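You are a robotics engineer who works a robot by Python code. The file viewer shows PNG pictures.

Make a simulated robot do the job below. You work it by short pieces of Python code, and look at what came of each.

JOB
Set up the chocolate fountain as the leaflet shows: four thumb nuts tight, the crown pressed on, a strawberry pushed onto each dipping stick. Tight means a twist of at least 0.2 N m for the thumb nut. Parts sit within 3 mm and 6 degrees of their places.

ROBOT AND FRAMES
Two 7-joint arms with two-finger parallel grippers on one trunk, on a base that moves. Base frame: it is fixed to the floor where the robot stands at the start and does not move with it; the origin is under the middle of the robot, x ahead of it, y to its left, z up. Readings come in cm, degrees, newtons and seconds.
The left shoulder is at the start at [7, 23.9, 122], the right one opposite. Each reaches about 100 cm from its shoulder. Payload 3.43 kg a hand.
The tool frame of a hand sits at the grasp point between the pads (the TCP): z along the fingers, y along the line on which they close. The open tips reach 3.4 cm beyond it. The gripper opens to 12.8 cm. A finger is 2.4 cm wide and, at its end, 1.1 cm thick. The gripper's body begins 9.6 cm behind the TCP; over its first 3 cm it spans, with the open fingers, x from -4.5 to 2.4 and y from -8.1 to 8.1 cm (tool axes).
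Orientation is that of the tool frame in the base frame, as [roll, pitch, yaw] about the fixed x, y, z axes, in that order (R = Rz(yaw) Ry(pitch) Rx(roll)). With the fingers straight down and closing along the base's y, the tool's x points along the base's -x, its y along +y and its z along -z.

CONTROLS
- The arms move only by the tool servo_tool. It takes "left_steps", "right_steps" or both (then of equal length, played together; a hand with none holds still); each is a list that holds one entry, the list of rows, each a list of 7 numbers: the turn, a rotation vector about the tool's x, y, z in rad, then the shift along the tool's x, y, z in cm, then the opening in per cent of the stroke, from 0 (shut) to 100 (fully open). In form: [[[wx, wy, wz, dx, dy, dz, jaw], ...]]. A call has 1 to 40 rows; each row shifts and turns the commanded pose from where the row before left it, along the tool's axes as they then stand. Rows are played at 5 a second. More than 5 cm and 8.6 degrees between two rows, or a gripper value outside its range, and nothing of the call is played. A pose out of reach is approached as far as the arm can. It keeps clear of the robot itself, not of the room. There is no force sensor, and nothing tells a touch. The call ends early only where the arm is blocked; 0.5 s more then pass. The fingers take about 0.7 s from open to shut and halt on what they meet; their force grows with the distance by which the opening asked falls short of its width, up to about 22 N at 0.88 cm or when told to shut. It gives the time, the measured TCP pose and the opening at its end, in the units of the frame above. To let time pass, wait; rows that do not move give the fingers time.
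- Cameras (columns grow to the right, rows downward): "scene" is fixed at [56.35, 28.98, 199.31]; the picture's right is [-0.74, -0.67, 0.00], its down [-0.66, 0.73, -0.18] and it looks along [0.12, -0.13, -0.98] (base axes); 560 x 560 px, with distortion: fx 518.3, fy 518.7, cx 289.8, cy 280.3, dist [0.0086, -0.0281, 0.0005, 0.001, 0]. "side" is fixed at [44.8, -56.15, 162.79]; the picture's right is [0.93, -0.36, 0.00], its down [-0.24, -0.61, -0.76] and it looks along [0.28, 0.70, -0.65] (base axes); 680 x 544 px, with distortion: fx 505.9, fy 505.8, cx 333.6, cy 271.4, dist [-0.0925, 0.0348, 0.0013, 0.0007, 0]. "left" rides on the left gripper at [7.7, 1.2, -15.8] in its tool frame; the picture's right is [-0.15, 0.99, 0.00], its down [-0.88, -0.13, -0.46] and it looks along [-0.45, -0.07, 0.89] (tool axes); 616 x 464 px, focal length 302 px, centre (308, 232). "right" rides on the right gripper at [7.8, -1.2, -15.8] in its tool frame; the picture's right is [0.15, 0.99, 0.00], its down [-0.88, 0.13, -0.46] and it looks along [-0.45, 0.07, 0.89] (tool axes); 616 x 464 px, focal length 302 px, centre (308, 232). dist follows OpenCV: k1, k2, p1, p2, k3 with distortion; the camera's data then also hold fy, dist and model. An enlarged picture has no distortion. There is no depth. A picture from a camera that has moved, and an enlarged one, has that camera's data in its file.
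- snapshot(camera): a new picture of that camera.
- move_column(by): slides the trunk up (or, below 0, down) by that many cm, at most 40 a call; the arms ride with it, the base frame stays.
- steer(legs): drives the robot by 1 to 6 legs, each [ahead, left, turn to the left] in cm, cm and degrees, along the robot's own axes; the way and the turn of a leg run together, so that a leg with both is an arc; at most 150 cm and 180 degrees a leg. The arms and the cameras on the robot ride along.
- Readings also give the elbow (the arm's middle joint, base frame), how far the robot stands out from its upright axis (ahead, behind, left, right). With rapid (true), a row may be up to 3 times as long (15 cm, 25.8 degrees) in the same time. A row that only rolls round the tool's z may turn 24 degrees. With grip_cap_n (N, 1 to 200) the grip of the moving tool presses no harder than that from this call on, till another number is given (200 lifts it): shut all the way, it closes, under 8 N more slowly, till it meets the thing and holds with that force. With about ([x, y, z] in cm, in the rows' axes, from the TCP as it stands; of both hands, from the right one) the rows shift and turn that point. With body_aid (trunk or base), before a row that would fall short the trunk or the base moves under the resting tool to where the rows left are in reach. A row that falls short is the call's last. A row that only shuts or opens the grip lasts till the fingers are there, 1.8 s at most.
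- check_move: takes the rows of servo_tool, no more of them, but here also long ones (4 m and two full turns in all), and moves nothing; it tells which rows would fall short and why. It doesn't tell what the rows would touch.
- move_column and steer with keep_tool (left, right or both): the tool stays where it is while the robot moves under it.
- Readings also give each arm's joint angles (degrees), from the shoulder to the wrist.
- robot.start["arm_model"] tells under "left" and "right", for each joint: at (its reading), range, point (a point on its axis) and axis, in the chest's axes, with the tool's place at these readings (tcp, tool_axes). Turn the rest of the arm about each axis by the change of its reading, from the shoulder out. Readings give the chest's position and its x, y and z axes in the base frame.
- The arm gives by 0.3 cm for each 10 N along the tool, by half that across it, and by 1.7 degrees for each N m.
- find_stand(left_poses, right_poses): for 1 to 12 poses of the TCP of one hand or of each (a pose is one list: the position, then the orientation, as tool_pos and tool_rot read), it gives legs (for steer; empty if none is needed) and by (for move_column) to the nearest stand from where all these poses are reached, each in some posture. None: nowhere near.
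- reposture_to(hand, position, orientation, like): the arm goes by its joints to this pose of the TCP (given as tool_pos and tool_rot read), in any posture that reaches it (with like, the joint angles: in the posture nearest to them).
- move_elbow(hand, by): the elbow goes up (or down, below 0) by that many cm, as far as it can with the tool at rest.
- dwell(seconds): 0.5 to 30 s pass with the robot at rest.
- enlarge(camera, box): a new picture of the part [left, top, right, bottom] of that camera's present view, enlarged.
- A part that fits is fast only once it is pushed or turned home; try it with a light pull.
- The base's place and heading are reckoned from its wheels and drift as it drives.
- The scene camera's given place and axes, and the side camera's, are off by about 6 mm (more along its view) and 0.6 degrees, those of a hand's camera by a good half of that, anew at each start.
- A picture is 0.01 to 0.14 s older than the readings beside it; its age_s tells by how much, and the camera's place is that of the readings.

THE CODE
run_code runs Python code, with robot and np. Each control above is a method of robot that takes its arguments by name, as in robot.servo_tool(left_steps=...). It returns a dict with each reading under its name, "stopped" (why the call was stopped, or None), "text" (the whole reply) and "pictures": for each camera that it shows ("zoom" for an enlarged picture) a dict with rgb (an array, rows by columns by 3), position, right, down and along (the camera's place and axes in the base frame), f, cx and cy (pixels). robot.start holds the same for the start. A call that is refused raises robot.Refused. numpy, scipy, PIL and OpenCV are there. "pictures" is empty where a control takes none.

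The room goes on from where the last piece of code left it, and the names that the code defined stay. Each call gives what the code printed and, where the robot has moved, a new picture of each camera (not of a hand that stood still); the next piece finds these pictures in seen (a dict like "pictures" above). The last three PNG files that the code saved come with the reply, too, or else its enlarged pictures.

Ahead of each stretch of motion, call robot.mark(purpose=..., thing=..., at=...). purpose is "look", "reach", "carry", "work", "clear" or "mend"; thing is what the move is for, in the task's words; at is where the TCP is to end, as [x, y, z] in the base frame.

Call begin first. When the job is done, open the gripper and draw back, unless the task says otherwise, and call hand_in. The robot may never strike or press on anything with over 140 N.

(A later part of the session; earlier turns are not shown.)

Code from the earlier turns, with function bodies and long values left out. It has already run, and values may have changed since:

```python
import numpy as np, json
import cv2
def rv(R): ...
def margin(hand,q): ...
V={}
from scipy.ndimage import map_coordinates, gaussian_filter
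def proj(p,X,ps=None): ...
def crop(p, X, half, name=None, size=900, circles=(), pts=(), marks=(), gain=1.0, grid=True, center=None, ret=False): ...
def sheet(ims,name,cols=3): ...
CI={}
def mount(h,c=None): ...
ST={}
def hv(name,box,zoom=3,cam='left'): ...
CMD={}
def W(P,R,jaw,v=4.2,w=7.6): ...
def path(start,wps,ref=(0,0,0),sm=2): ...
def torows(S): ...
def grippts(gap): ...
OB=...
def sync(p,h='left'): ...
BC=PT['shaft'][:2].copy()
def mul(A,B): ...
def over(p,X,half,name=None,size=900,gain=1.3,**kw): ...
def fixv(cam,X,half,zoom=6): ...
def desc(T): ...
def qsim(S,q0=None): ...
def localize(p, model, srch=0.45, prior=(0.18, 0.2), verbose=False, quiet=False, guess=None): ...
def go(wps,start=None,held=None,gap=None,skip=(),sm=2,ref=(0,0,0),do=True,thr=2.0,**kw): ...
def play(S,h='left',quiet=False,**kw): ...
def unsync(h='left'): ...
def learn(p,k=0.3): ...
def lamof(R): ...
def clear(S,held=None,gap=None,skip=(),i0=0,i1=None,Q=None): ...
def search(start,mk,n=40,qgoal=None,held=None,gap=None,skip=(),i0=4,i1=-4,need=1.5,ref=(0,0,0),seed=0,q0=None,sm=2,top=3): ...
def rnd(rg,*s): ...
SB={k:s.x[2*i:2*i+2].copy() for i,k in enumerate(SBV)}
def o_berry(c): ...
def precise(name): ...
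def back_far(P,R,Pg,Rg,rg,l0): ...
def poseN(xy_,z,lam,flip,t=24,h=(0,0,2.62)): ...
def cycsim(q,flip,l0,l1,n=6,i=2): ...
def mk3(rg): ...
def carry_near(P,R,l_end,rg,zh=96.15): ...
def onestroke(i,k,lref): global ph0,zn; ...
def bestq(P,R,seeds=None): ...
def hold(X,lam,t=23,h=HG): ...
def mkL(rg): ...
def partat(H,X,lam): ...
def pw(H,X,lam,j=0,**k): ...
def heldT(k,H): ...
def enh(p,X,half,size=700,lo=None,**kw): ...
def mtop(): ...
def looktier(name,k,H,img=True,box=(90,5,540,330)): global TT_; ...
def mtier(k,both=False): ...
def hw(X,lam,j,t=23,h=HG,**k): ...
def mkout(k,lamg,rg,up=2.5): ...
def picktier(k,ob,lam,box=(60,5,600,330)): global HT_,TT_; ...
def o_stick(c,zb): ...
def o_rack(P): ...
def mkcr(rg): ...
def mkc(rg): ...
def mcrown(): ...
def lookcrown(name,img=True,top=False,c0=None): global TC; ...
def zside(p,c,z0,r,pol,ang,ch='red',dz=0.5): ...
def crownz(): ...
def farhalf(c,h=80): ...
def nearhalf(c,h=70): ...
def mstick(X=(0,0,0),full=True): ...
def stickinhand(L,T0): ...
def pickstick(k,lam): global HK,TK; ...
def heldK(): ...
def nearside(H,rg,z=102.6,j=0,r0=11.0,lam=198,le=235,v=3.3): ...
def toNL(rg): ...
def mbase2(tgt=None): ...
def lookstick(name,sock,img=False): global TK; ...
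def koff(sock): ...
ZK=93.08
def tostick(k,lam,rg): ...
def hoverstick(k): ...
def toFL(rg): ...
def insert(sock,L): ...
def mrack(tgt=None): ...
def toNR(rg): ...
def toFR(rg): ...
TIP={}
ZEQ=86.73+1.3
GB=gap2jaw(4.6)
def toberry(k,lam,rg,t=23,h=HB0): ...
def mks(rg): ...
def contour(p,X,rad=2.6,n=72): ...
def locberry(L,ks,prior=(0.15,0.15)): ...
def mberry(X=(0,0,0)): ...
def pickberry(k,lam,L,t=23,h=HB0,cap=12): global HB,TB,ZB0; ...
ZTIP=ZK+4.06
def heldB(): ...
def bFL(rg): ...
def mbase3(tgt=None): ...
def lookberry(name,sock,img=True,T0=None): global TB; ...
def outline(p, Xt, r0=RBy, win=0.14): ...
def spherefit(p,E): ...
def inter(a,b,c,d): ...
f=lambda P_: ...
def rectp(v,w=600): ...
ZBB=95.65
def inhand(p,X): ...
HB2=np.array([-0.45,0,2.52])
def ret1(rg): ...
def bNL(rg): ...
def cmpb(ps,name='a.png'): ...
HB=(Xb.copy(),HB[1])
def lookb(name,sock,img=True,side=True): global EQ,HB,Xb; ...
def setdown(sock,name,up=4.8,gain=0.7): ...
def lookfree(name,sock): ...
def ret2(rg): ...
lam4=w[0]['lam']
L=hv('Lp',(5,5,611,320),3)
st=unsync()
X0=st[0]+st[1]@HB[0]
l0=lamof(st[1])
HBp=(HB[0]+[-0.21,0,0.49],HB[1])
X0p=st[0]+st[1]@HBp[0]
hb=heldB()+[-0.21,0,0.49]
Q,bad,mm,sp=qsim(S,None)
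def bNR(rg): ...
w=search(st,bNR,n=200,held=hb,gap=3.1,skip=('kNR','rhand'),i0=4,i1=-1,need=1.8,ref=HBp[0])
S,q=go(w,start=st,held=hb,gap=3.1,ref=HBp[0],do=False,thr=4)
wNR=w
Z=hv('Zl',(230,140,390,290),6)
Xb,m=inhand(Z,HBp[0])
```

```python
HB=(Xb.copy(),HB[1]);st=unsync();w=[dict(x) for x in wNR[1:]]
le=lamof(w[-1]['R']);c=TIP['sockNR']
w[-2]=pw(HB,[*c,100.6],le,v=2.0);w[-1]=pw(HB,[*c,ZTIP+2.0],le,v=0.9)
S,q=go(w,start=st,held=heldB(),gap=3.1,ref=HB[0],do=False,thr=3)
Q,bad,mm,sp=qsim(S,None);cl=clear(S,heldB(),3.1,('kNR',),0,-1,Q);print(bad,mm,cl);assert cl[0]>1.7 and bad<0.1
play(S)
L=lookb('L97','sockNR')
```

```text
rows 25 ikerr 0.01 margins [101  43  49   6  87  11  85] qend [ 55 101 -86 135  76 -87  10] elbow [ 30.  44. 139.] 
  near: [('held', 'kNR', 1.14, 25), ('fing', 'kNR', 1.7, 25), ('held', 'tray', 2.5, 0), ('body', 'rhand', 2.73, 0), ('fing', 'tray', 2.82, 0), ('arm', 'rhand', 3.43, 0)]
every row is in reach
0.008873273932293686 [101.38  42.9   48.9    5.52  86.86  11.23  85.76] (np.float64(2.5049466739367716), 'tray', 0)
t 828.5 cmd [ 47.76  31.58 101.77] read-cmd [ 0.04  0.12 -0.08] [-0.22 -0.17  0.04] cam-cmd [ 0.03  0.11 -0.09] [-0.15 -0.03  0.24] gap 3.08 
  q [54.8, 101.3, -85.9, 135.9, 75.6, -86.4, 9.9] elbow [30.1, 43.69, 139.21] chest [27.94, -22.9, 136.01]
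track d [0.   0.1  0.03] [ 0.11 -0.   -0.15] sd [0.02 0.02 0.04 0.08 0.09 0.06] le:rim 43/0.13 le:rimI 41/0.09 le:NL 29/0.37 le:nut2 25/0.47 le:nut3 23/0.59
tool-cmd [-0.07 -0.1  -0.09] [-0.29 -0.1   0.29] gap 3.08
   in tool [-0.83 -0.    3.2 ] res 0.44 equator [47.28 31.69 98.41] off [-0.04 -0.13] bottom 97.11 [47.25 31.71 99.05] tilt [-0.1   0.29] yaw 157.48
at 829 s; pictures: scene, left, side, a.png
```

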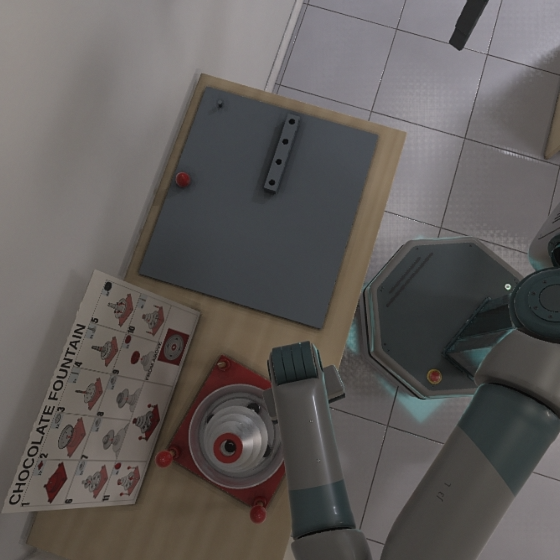

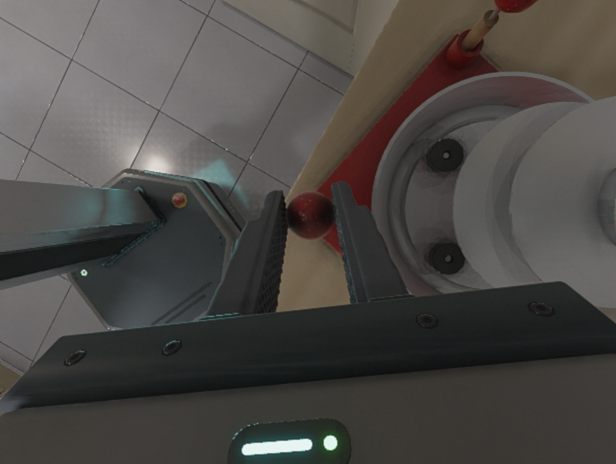

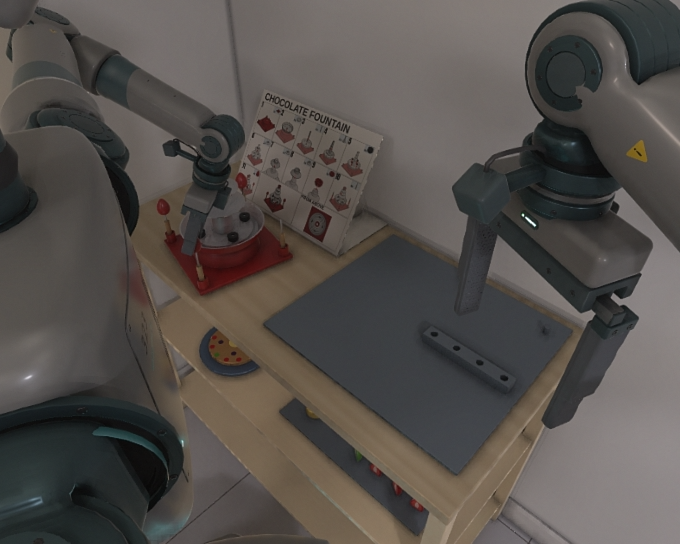

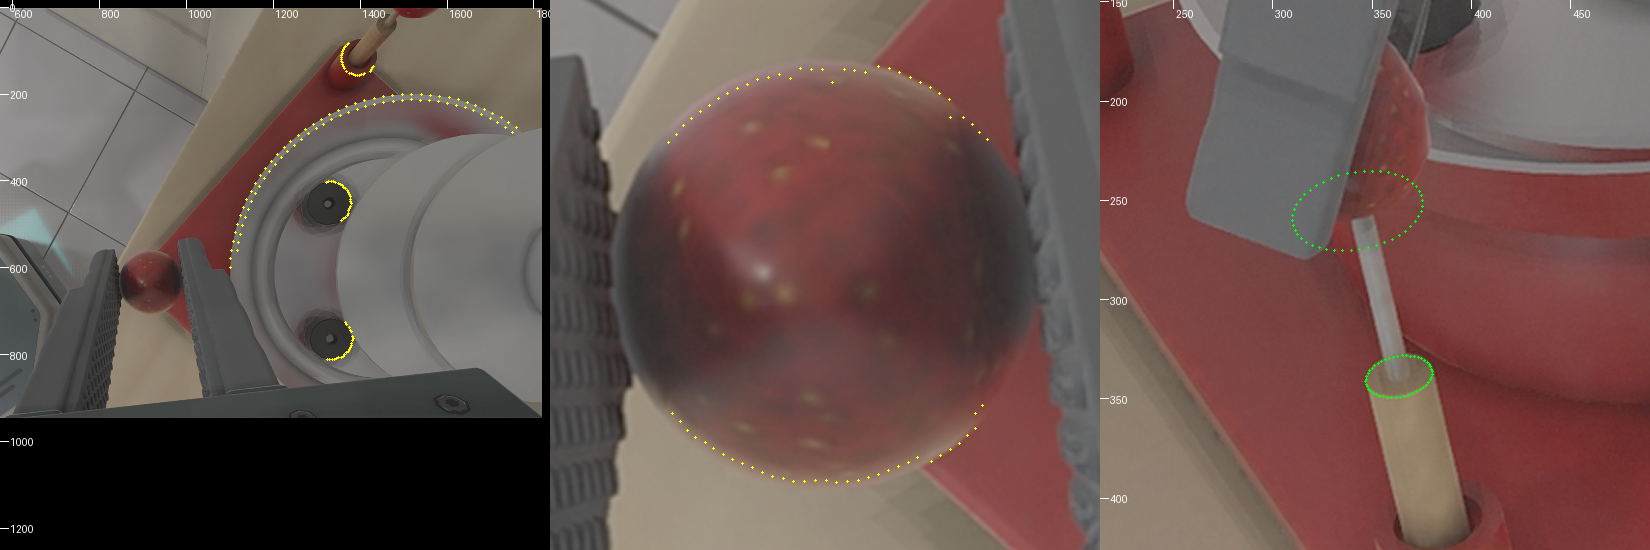

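```python
def seedimg(p,X):
    u=proj(p,X,mount('left'))[0];im=np.asarray(crop(p,X,p['f']*1.75/20,size=300,center=u,ret=True,grid=False)).astype(np.float32)
    y=(im[...,1]-im[...,2])/(im.sum(2)+30);y=gaussian_filter(y,1.5)-gaussian_filter(y,6)
    yy,xx=np.mgrid[:300,:300];m=np.clip((122-np.hypot(xx-149.5,yy-149.5))/8,0,1);return (np.clip(y,0,None)*m).astype(np.float32)
def seedmatch(p0,p1,X):
    a,b=seedimg(p0,X),seedimg(p1,X);best=None
    from scipy.optimize import minimize
    def sc(x):
        M=cv2.getRotationMatrix2D((149.5,149.5),x[1]*2,1+x[0]*0.02);M[:,2]+=x[2:4]*3;w=cv2.warpAffine(a,M,(300,300));return -(w*b).sum()/np.sqrt((w*w).sum()*(b*b).sum())
    x0=min(([s,0,dx,dy] for s in(-1,0,1,2) for dx in range(-5,6) for dy in range(-4,5)),key=lambda x:sc(np.array(x,float)))
    r=minimize(sc,np.array(x0,float),method='Nelder-Mead',options=dict(initial_simplex=np.vstack([x0,np.array(x0)+0.5*np.eye(4)]),xatol=0.01));return 1+r.x[0]*0.02,r.x[1]*2,r.x[2:4]*3/300*3.5,-r.fun
ZREF=V['Zl']
def lookb(name,sock,img=True):
    global Xb,EQ
    L=hv(name,(5,5,611,320),3);P,R=localize(L,mbase3(sock),guess=CMD['left'][0],srch=0.4,prior=(0.18,0.12));print('tool-cmd',P-CMD['left'][0],np.degrees(rv(R@CMD['left'][1].T)),'gap',ST['left_finger_gap'])
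    Z=hv('Zb',(230,140,390,290),6);s,ro,sh,cc=seedmatch(ZREF,Z,HB[0]);o=mount('left')[0];dv=HB[0]-o;D=np.linalg.norm(dv)
    Xb=HB[0]-dv/D*(D-1.4)*(1-1/s);EQ=P+R@Xb;c=TIP[sock];print('   seeds scale %.3f rot %.1f shift'%(s,ro),sh,'cc %.2f'%cc,'in tool',Xb,'equator',EQ,'off',EQ[:2]-c,'bottom %.2f'%(EQ[2]-1.3),desc(mul((P,R),HB)))
    if img:
        p=fixv('side',[*c,96],6);V[name+'s']=p;u=proj(Z,HB[0],mount('left'))[0]
        sheet([over(L,[*(CI[sock][:2]+BC)/2,94],17,size=550,gain=1.4),crop(Z,HB[0],Z['f']*2.1/20,size=550,center=u,gain=1.7,ret=True,grid=False),crop(p,[*c,95.5],5,size=550,gain=1.7,circles=[np.r_[c,ZK,0.6],np.r_[EQ[:2],EQ[2]-1.3,1.15]])],'a.png')
    return L
L=lookb('L97','sockNR',img=False)
assert abs(EQ[2]-99.05)<0.2
learn(L);sync(L);P,R,j=CMD['left'];off=EQ[:2]-c
S=path(CMD['left'],[W(P+[*(-0.75*off),ZTIP+0.1+1.3-EQ[2]],R,0,v=0.35)],sm=1);play(S)
L=lookb('L98','sockNR')
```

```text
track d [0.   0.1  0.03] [ 0.11 -0.   -0.15] sd [0.02 0.02 0.04 0.08 0.09 0.06] le:rim 43/0.12 le:rimI 41/0.09 le:NL 30/0.49 le:nut2 25/0.47 le:nut3 23/0.59
tool-cmd [-0.07 -0.1  -0.09] [-0.29 -0.1   0.29] gap 3.08
   seeds scale 1.000 rot 0.0 shift [0.   0.01] cc 0.97 in tool [-0.55 -0.    2.62] equator [47.25 31.71 99.04] off [-0.07 -0.11] bottom 97.74 [47.25 31.71 99.05] tilt [-0.1   0.29] yaw 157.48
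actual-raw [-0.07 -0.1  -0.09] [-0.29 -0.1   0.29]
sync [-0.07 -0.1  -0.09] [-0.29 -0.1   0.29]
t 829.5 cmd [ 47.74  31.57 101.17] read-cmd [-0.07 -0.02 -0.08] [-0.01 -0.03 -0.21] cam-cmd [0.02 0.21 0.04] [ 0.01 -0.01  0.01] gap 3.08 
  q [54.3, 101.1, -86.4, 135.5, 74.9, -85.6, 10.0] elbow [30.68, 43.67, 139.01] chest [27.94, -22.9, 136.01]
track d [ 0.01  0.01 -0.02] [ 0.06 -0.01 -0.12] sd [0.02 0.02 0.04 0.08 0.08 0.06] le:rim 44/0.11 le:rimI 41/0.11 le:NL 30/0.23 le:nut2 25/0.48 le:nut3 21/0.49
tool-cmd [-0.11 -0.02 -0.01] [-0.07 -0.    0.02] gap 3.08
   seeds scale 1.000 rot 0.0 shift [0.   0.01] cc 0.97 in tool [-0.55 -0.    2.62] equator [47.19 31.77 98.53] off [-0.13 -0.05] bottom 97.23 [47.19 31.77 98.54] tilt [-0.1   0.36] yaw 157.50
at 829 s; pictures: scene, left, side, a.png
```

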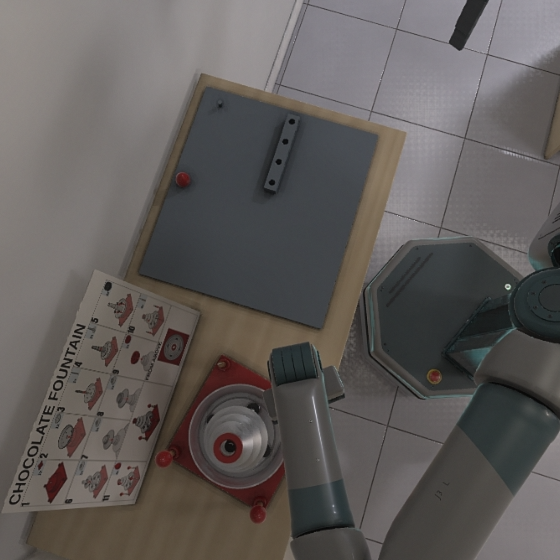

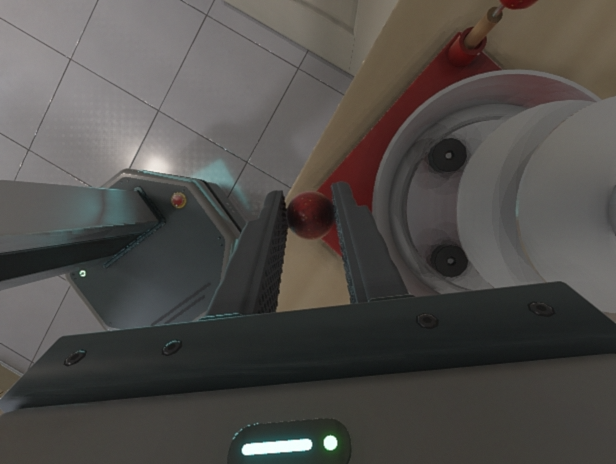

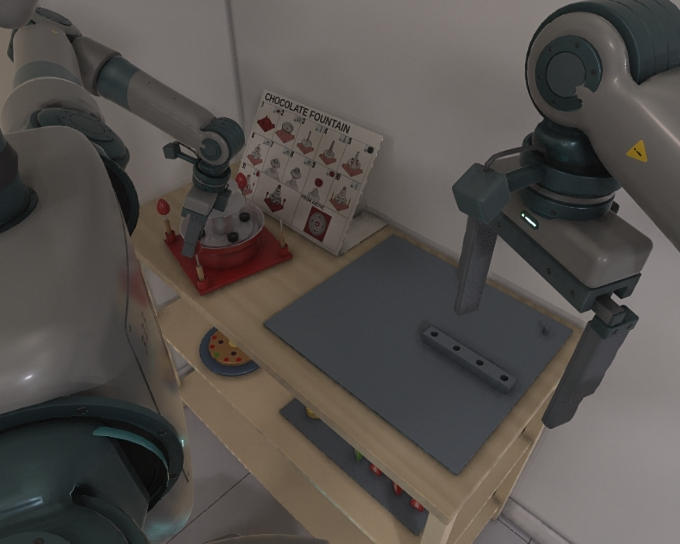

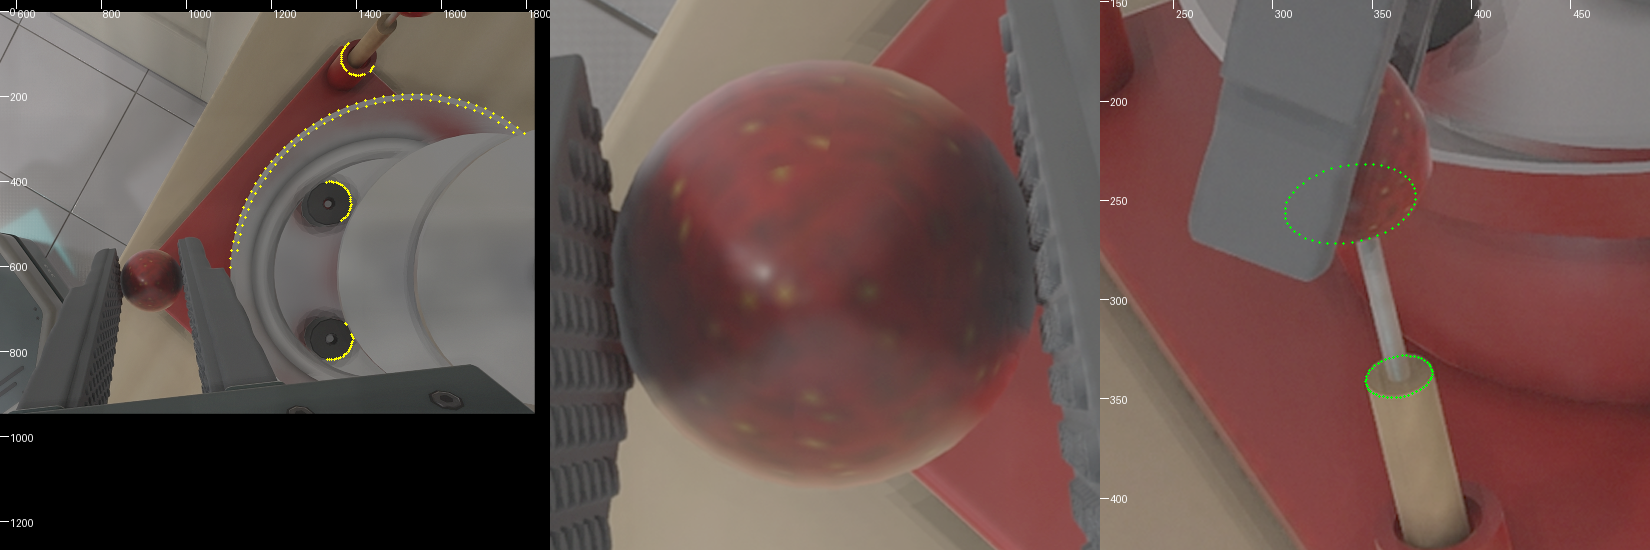

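```python
learn(L,0.2);sync(L);P,R,j=CMD['left'];off=EQ[:2]-c;dz=ZBB+1.3-EQ[2]-0.55;d=-0.85*off
robot.mark(purpose='work',thing='strawberry',at=[float(v) for v in P+[*d,dz]])
S=path(CMD['left'],[W(P+[*d,-0.05],R,0,v=0.14),W(P+[*d,dz],R,0,v=0.35)],sm=1);play(S)
L=lookb('L99','sockNR')
```

```text
actual-raw [-0.16 -0.09 -0.07] [-0.27 -0.07  0.22]
sync [-0.11 -0.02 -0.01] [-0.07 -0.    0.02]
t 831.3 cmd [47.73 31.59 99.03] read-cmd [0.23 0.33 0.35] [ 0.18  0.02 -0.07] cam-cmd [0.43 0.2  0.5 ] [ 0.25  0.06 -0.06] gap 3.09 
  q [52.9, 99.4, -87.7, 133.7, 73.1, -83.7, 10.5] elbow [31.52, 43.61, 138.43] chest [27.83, -23.02, 135.93]
track d [-0.11  0.   -0.21] [ 0.05  0.02 -0.12] sd [0.02 0.01 0.04 0.07 0.08 0.06] le:rim 42/0.15 le:rimI 40/0.11 le:NL 30/0.37 le:nut2 24/0.54 le:nut3 25/0.59
tool-cmd [0.18 0.07 0.41] [0.17 0.02 0.05] gap 3.09
   seeds scale 1.004 rot 0.1 shift [0.03 0.03] cc 0.94 in tool [-0.52 -0.    2.55] equator [47.48 31.89 96.88] off [0.16 0.07] bottom 95.58 [47.48 31.89 96.81] tilt [-0.08  0.19] yaw 157.55
at 831 s; pictures: scene, left, side, a.png
```

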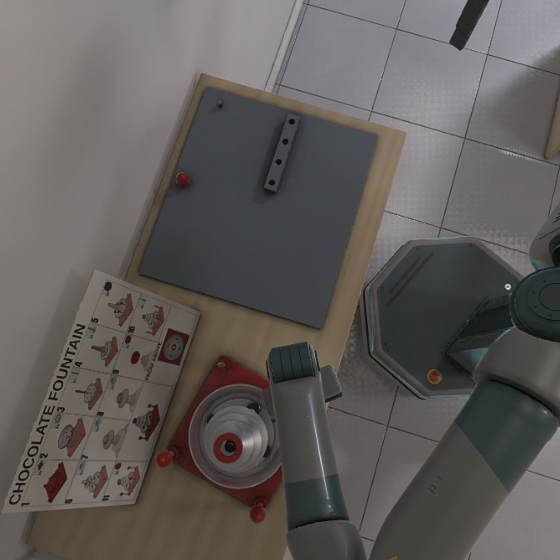

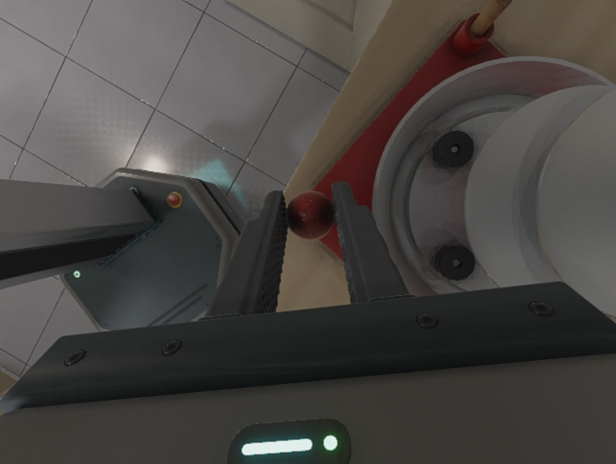

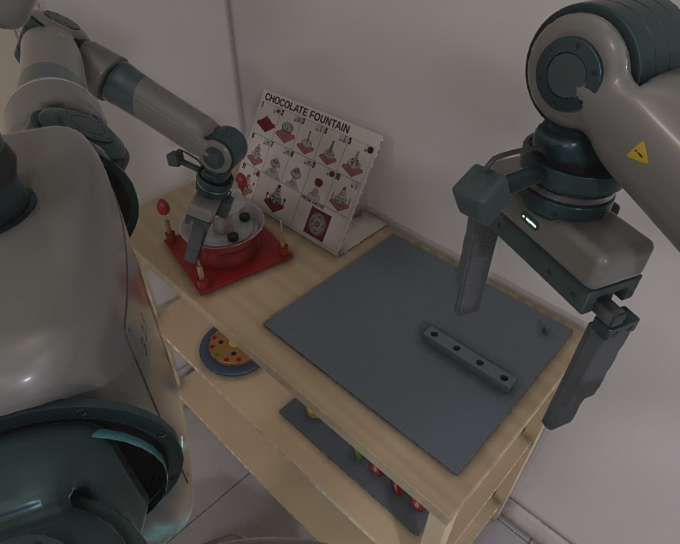

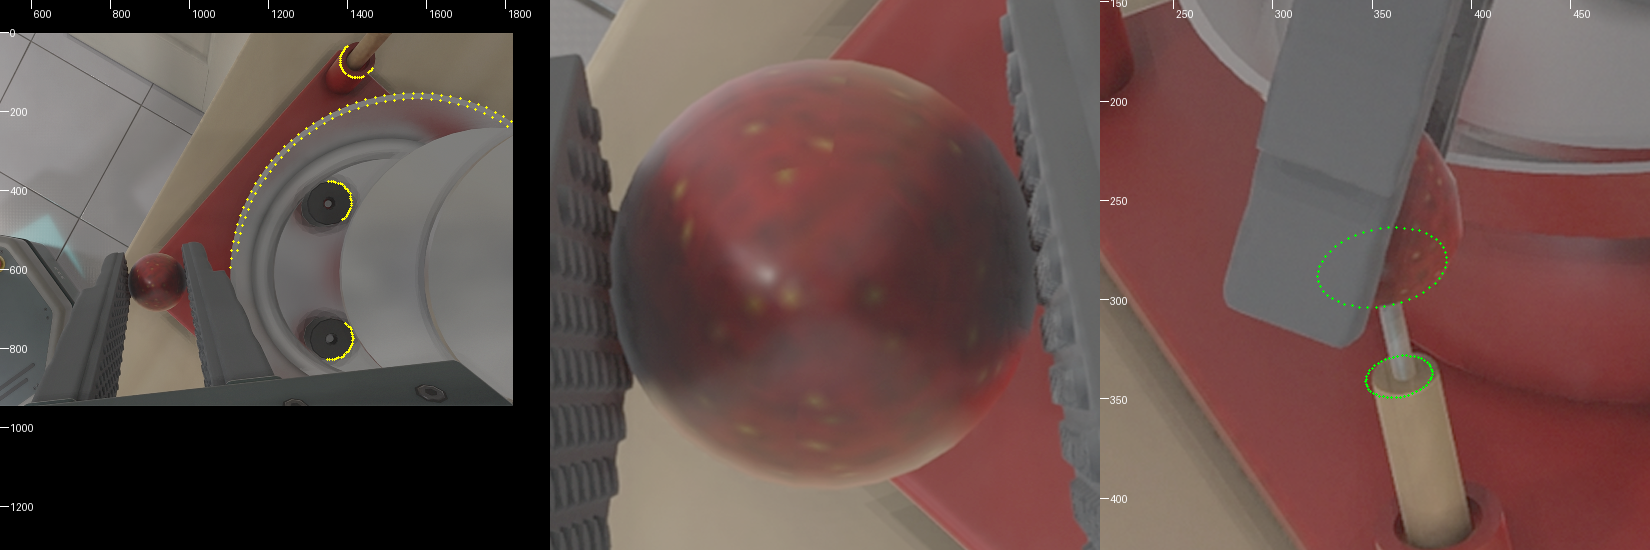

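```python
P,R,j=CMD['left']
S=path(CMD['left'],[W(P+[-0.04,-0.05,0.85],R,0,v=0.3)],sm=1);play(S)
L=lookb('L100','sockNR')
```

```text
t 832.4 cmd [47.69 31.54 99.88] read-cmd [ 0.18  0.38 -0.07] [ 0.22 -0.11 -0.11] cam-cmd [0.21 0.35 0.03] [ 0.27 -0.07 -0.07] gap 3.09 
  q [53.0, 100.0, -87.3, 134.5, 73.4, -84.0, 10.4] elbow [30.96, 43.62, 138.77] chest [27.81, -22.9, 135.9]
track d [-0.05 -0.    0.02] [ 0.1   0.02 -0.08] sd [0.02 0.01 0.04 0.08 0.08 0.06] le:rim 42/0.13 le:rimI 40/0.11 le:NL 30/0.28 le:nut2 24/0.55 le:nut3 22/0.55
tool-cmd [ 0.05  0.12 -0.04] [ 0.15 -0.11 -0.01] gap 3.09
   seeds scale 1.008 rot -0.1 shift [ 0.04 -0.  ] cc 0.94 in tool [-0.49  0.    2.47] equator [47.32 31.9  97.36] off [0.   0.08] bottom 96.06 [47.32 31.89 97.21] tilt [-0.22  0.21] yaw 157.49
at 832 s; pictures: scene, left, side, a.png
```

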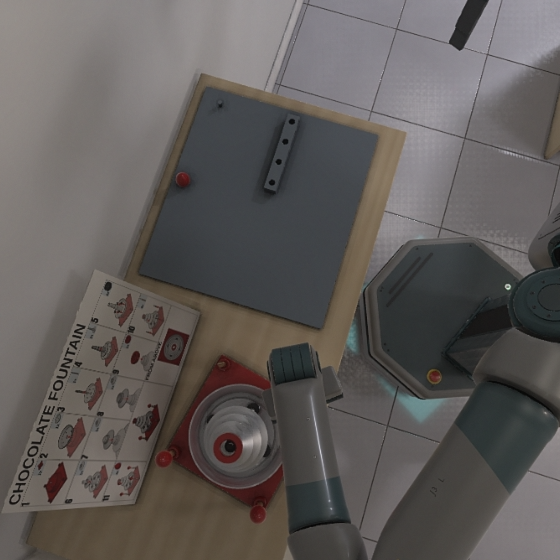

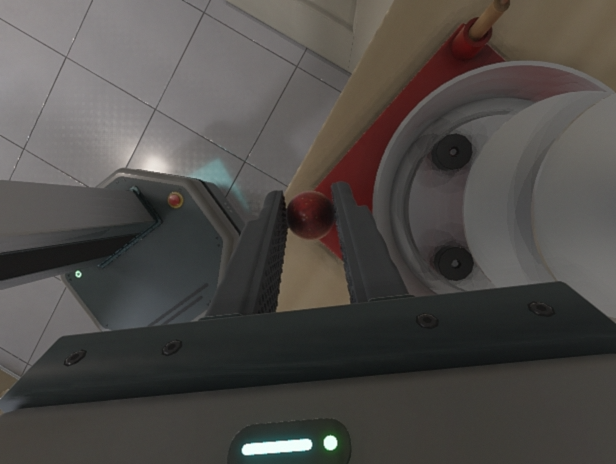

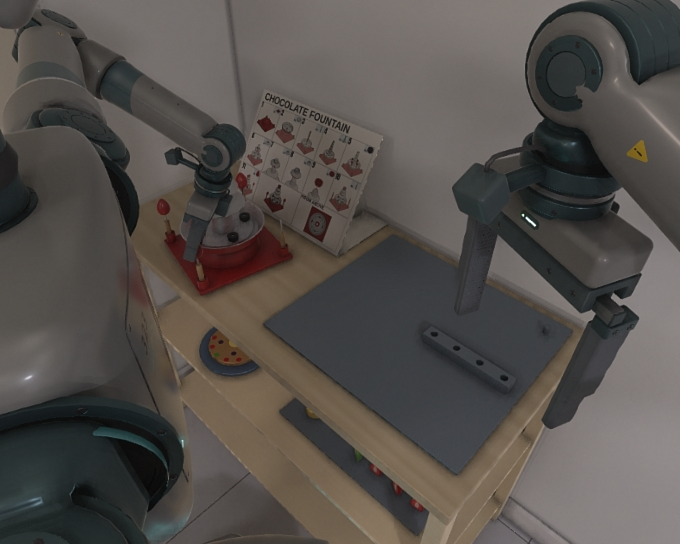

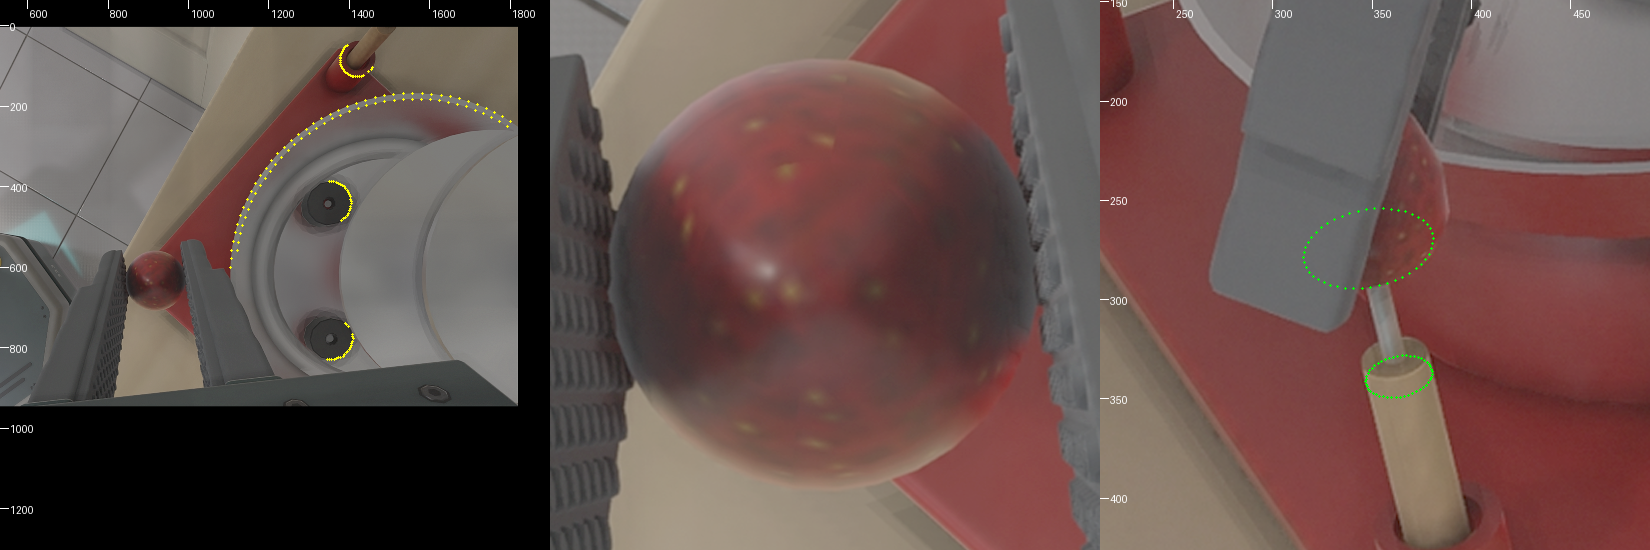

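```python
P,R,j=CMD['left'];print(robot.check_move(left_steps=[torows(path((P,R,GB),[W(P+[0,0,4.2],R,GB,v=1.0)],sm=0))])['text'])
L=setdown('sockNR','L101',up=4.7)
```

```text
every row is in reach
track d [-0.01 -0.08 -0.05] [ 0.1   0.01 -0.15] sd [0.02 0.01 0.04 0.08 0.08 0.06] le:rim 41/0.16 le:rimI 40/0.12 le:NL 29/0.41 le:nut2 24/0.49 le:nut3 25/0.58
tool-cmd [0.06 0.2  0.07] [0.18 0.04 0.02] gap 3.09
   seeds scale 1.008 rot -0.1 shift [ 0.03 -0.  ] cc 0.94 in tool [-0.49  0.    2.48] equator [47.37 31.89 96.92] off [0.05 0.07] bottom 95.62 [47.37 31.88 96.77] tilt [-0.07  0.17] yaw 157.52
rows 5 ikerr 0.02 margins [114  45  59   7  85  26 161] qend [ 56 102 -83 137  79 -89   9] elbow [ 29.  44. 140.] 
  near: [('fing', 'bNR', 0.51, 0), ('fing', 'bowl', 1.8, 0), ('fing', 'kNR', 1.98, 0)]
gap 4.55 None
track d [-0.08  0.03 -0.02] [ 0.11  0.01 -0.11] sd [0.02 0.02 0.04 0.08 0.09 0.06] le:rim 42/0.12 le:rimI 41/0.11 le:NL 28/0.30 le:nut2 20/0.47 le:nut3 16/0.43
[ 0.07 -0.01  0.02]
equator [47.44 31.73 96.33] off socket [ 0.05 -0.04] 0.5717019184270883
at 835 s; pictures: scene, left, side, a.png
```

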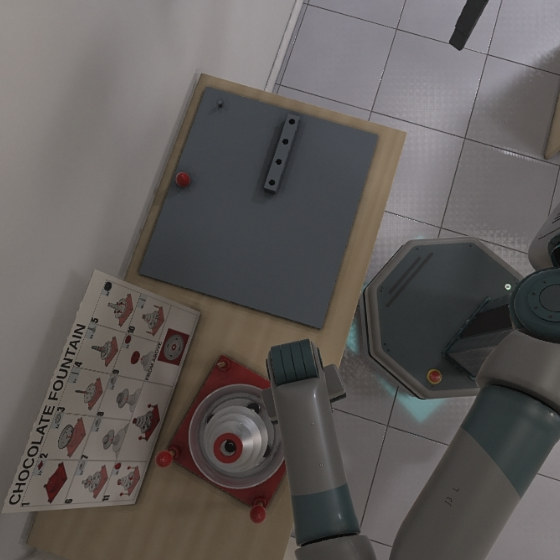

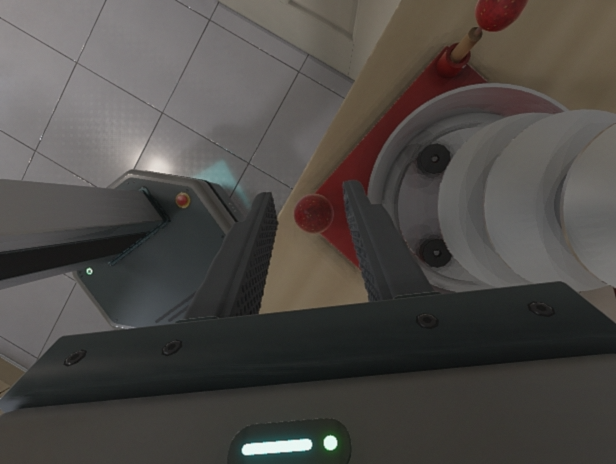

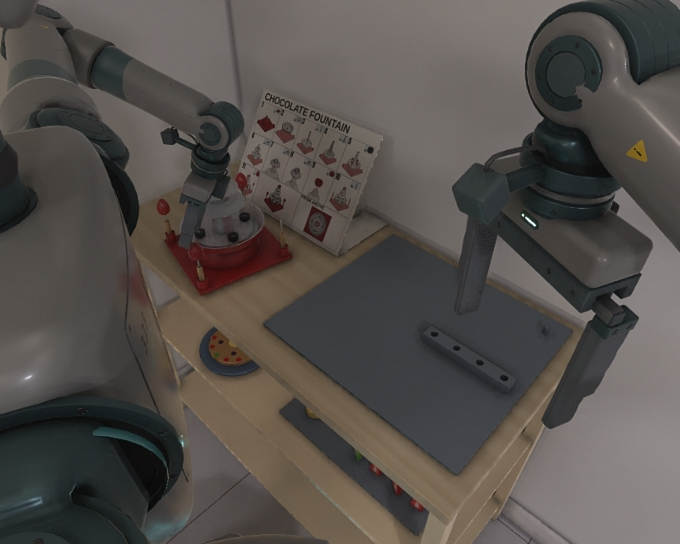

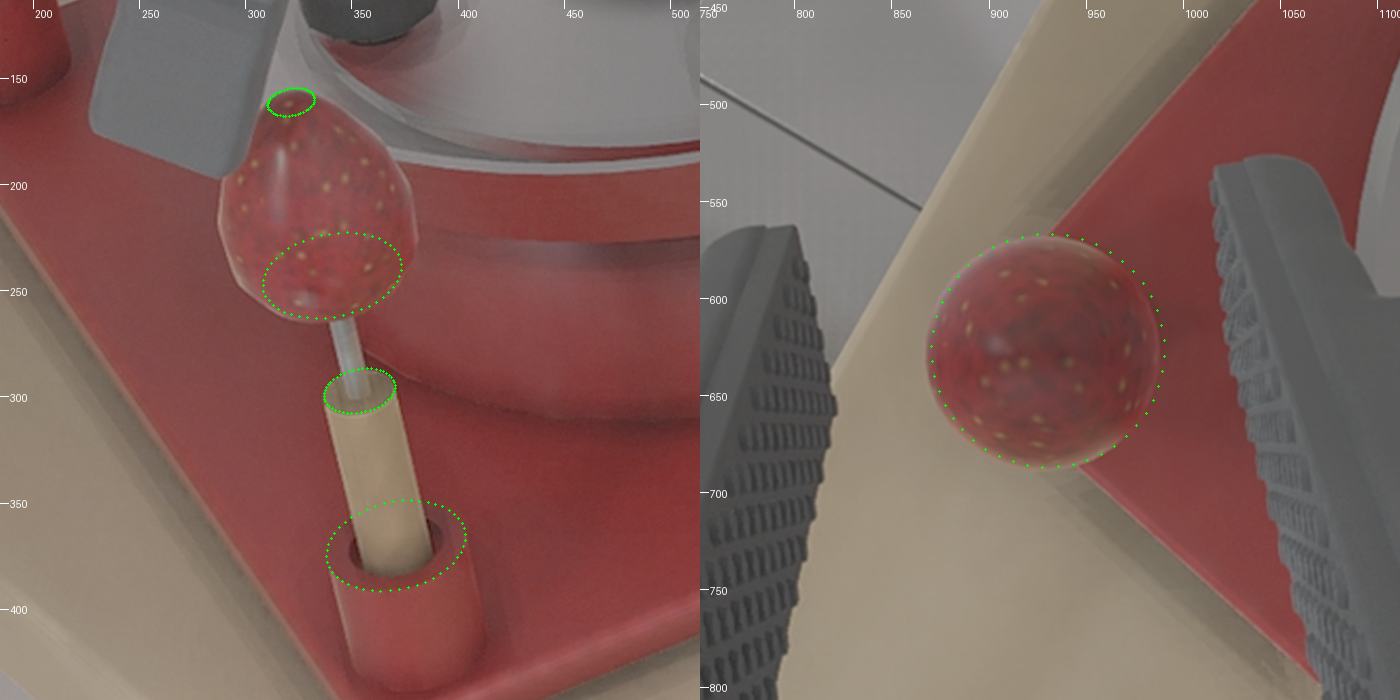

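```python
OB['bNR']=o_berry([47.37,31.75,ZBB]);learn(L,0.3)
HBs=(Xb.copy(),HB[1]);st=unsync();X0=st[0]+st[1]@HBs[0];l0=lamof(st[1]);print(X0,l0)
def ret3(rg):
    a=rnd(rg,3,3,1,15,12,3,2,12);lam=210+a[4]
    w=[pw(HBs,X0+[3.2,-2.0,0.5],l0-5,GB,v=2.2),pw(HBs,np.array([64+a[5],24+a[6],100.5]),292+a[7],GB,w=8.3),hw(np.array([85,16,98])+a[:3],245+a[3],GB,23,HB2,w=8.3)]+toberry('sb3',lam,rg,23,HB2)
    for x in w: x['lam']=lam
    return w
w=search(st,ret3,n=80,skip=('sb3',),i0=2,i1=-1,need=1.7,ref=HBs[0]);print(w[0]['lam'])
S,q=go(w,start=st,ref=HBs[0],do=False,thr=5)
for lam in (195,205,210,215,225):
    Pg,Rg=hold([*SB['sb3'],ZEQ],lam,23,HB2);print(lam,{k:round(float(OB['wall'](v@Rg.T+Pg).min()),2) for k,v in grippts(4.6).items()})
```

```text
actual-raw [-0.06 -0.08 -0.03] [-0.07 -0.03  0.21]
[ 47.42  31.73 101.6 ] 331.8034333546064
cost 10.5 rows 20 [ 68  37 -84  76  52 -74 -98] [100  44  63   7  85   9  74] [1 5 2 6 3 4 9] (np.float64(2.662954427061763), 'wall', 19)
217.70647412147133
rows 20 ikerr 0.02 margins [100  45  63   7  85   9  74] qend [ 68  37 -84  76  52 -74 -98] elbow [ 68.  24. 123.] 
  near: [('fing', 'sb3', 1.39, 20), ('fing', 'bNR', 2.19, 0), ('cam', 'wall', 2.62, 20), ('fing', 'tray', 3.37, 20), ('fing', 'wall', 3.56, 20), ('fing', 'kNR', 3.95, 0), ('arm', 'crown', 7.67, 10)]
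every row is in reach
195 {'fing': 3.68, 'body': 6.78, 'cam': 3.14}
205 {'fing': 4.24, 'body': 8.02, 'cam': 2.86}
210 {'fing': 3.98, 'body': 7.45, 'cam': 2.76}
215 {'fing': 3.7, 'body': 6.83, 'cam': 2.69}
225 {'fing': 3.21, 'body': 5.56, 'cam': 2.44}
at 835 s; pictures: scene, side
```

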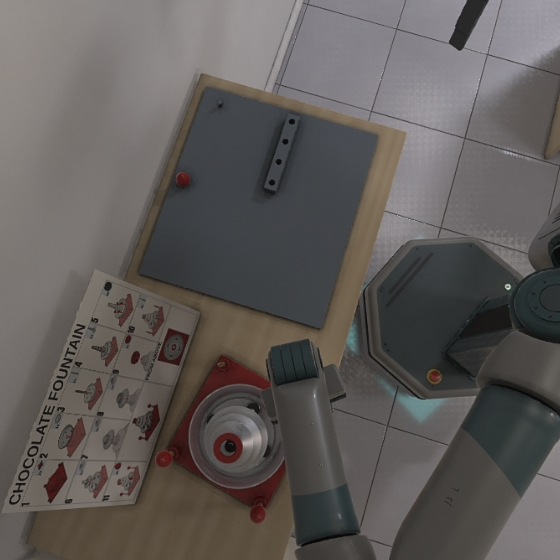

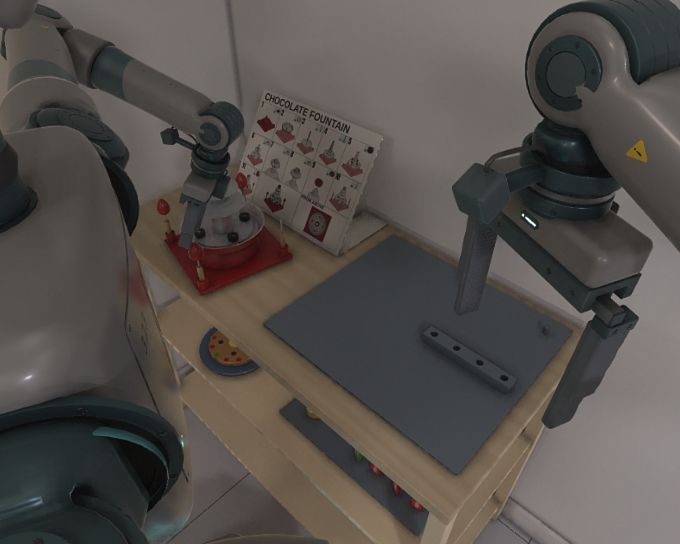

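```python
HB3=np.array([-0.45,0,2.55])
def ret3(rg):
    a=rnd(rg,3,3,1,15,8,3,2,12);lam=210+a[4]
    w=[pw(HBs,X0+[3.2,-2.0,0.5],l0-5,GB,v=2.2),pw(HBs,np.array([64+a[5],24+a[6],100.5]),292+a[7],GB,w=8.3),hw(np.array([85,16,98])+a[:3],245+a[3],GB,25,HB3,w=8.3)]+toberry('sb3',lam,rg,26,HB3)
    for x in w: x['lam']=lam
    return w
w=search(st,ret3,n=120,skip=('sb3',),i0=2,i1=-1,need=2.2,ref=HBs[0]);lam3=w[0]['lam'];print(lam3)
S,q=go(w,start=st,ref=HBs[0],do=False,thr=5)
Q,bad,mm,sp=qsim(S,None);cl=clear(S,None,None,('sb3',),0,-1,Q);print(bad,mm,cl);assert bad<0.1 and mm.min()>4 and cl[0]>2
robot.mark(purpose='reach',thing='strawberry',at=[float(v) for v in hold([*SB['sb3'],ZEQ],lam3,26,HB3)[0]])
play(S)
L=hv('Lp',(5,5,611,320),3)
Pt,Rt=localize(L,mberry([*SB['sb3'],ZEQ]),guess=CMD['left'][0],prior=([.15,.15,.06],0.12));print(Pt-CMD['left'][0])
over(L,[*SB['sb3'],ZEQ],5,name='a.png',size=700,gain=1.6)
```

```text
cost 11.0 rows 21 [  68   39  -85   79   48  -72 -100] [100  44  62   7  85   9  72] [1 5 2 6 3 5 8] (np.float64(2.9174237144721515), 'bNR', 2)
211.92341523224604
rows 21 ikerr 0.02 margins [100  45  62   7  85   9  72] qend [  68   39  -85   79   48  -72 -100] elbow [ 67.  25. 123.] 
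  near: [('fing', 'sb3', 1.39, 21), ('fing', 'bNR', 2.19, 0), ('fing', 'tray', 3.38, 21), ('fing', 'wall', 3.88, 21), ('cam', 'wall', 3.89, 21), ('fing', 'kNR', 3.95, 0), ('arm', 'crown', 7.79, 11)]
every row is in reach
0.018910676922857896 [100.22  44.2   61.81   7.    84.83   9.14  72.24] (np.float64(2.1869628342124674), 'bNR', 0)
t 839.9 cmd [102.48  11.62  93.72] read-cmd [-0.11  0.01  0.06] [ 0.23 -0.21  0.12] cam-cmd [-0.02 -0.01  0.01] [ 0.02 -0.23 -0.01] gap 4.55 
  q [68.4, 39.9, -86.7, 81.8, 48.1, -71.8, -97.8] elbow [66.97, 26.05, 123.28] chest [28.18, -22.97, 136.16]
track d [ 0.16 -0.06 -0.  ] [-0.   -0.01 -0.  ] sd [0.01 0.01 0.04 0.12 0.12 0.12] le:b 72/0.07
[-0.28 -0.    0.  ]
at 840 s; pictures: scene, left, side, a.png
```

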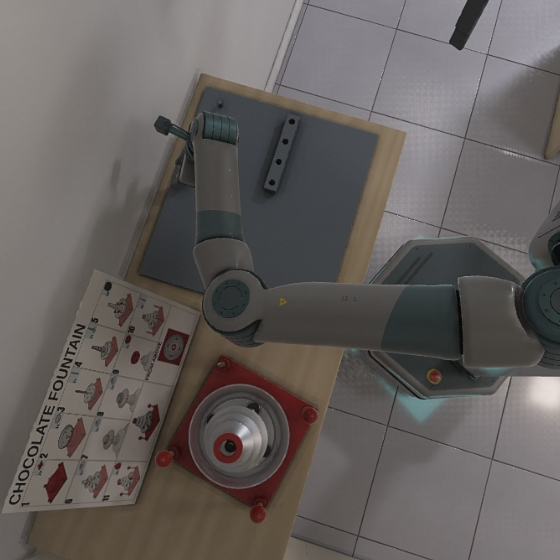

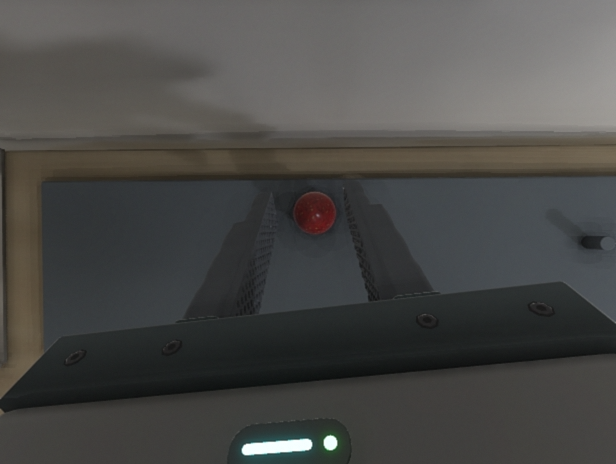

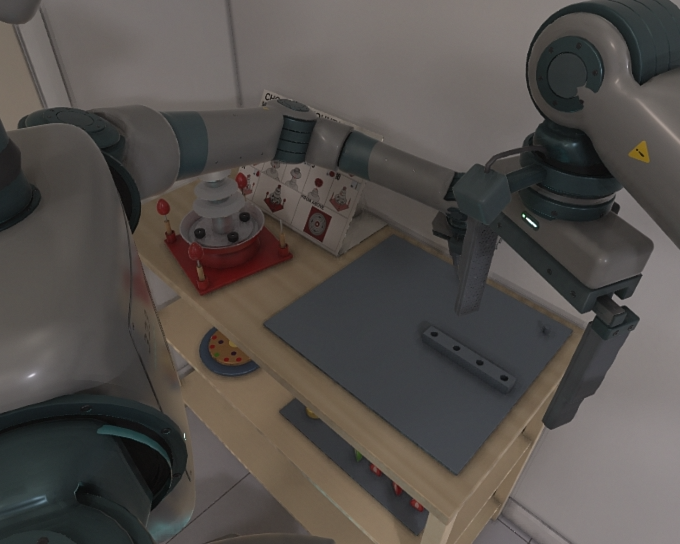

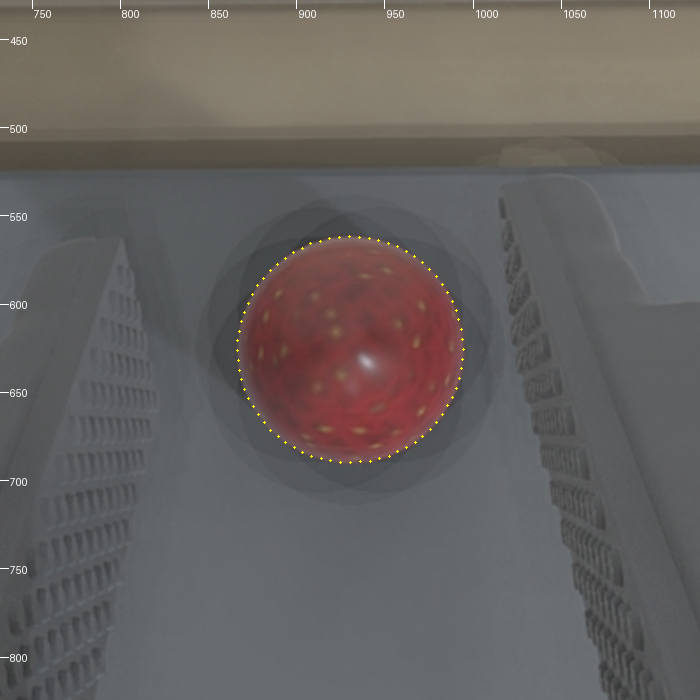

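```python
pickberry('sb3',lam3,L,t=26,h=HB3,cap=12)
Xb,m=inhand(ZB0,HB[0]);print(Xb,m)
st=unsync();X0=st[0]+st[1]@HB[0];l0=lamof(st[1]);lu=np.array([np.cos(np.radians(l0)),np.sin(np.radians(l0)),0]);print(X0,l0)
def bFR(rg):
    a=rnd(rg,3,3,1,12,15);c=TIP['sockFR'];le=288+a[4]
    return [pw(HB,X0+[0,0,2],l0,v=1.4),pw(HB,X0+[0,0,5]+3*lu,l0,v=3),pw(HB,np.array([84,23,98.5])+a[:3],(l0+le)/2+a[3],w=8.3),pw(HB,[*(c+[3.2,-2.5]),101.2],le-6,w=8.3,v=3.5),pw(HB,[*c,100.7],le,v=2.0),pw(HB,[*c,ZTIP+2.4],le,v=0.9)]
w=search(st,bFR,n=80,held=heldB(),gap=3.1,skip=('kFR',),i0=4,i1=-1,need=2.0,ref=HB[0])
S,q=go(w,start=st,held=heldB(),gap=3.1,ref=HB[0],do=False,thr=4);print(lamof(w[-1]['R']))
```

```text
track d [ 0.16 -0.06 -0.  ] [-0.   -0.01 -0.  ] sd [0.01 0.01 0.04 0.12 0.12 0.12] le:b 72/0.07
actual-raw [-0.28 -0.    0.  ] [ 0.13 -0.21  0.06]
sync [-0.28 -0.    0.  ] [ 0.13 -0.21  0.06]
rows 6 ikerr 0.01 margins [102  61  60  63 116  44  73] qend [ 66  38 -87  77  47 -68 -98] elbow [ 67.  25. 122.] 
  near: [('fing', 'tray', 0.22, 6), ('fing', 'sb3', 0.38, 6)]
gap 3.1 None
track d [-0.01 -0.05  0.03] [-0.  0. -0.] sd [0.01 0.01 0.02 0.12 0.12 0.12] le:b 53/0.17
actual-raw [-0.03  0.04 -0.05] [ 0.02  0.   -0.3 ]
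equator in tool [-0.51 -0.01  2.51]
[-0.55 -0.01  2.57] 0.17773075260132837
[103.1   11.98  88.06] 211.79799256193368
cost 10.0 rows 19 [ 61  82 -79 118  63 -97 -34] [101  61  60  26 101  14  73] [1 4 1 6 2 4 7] (np.float64(4.7826343219428225), 'tray', 4)
rows 19 ikerr 0.02 margins [101  61  60  26 101  14  73] qend [ 61  82 -79 118  63 -97 -34] elbow [ 43.  43. 132.] 
  near: [('held', 'tray', -0.0, 0), ('fing', 'tray', 0.2, 0), ('held', 'kFR', 1.45, 19), ('fing', 'kFR', 1.88, 19), ('cam', 'wall', 3.77, 0), ('fing', 'wall', 3.88, 0)]
every row is in reach
288.0
at 843 s; pictures: scene, left, side, a.png
```

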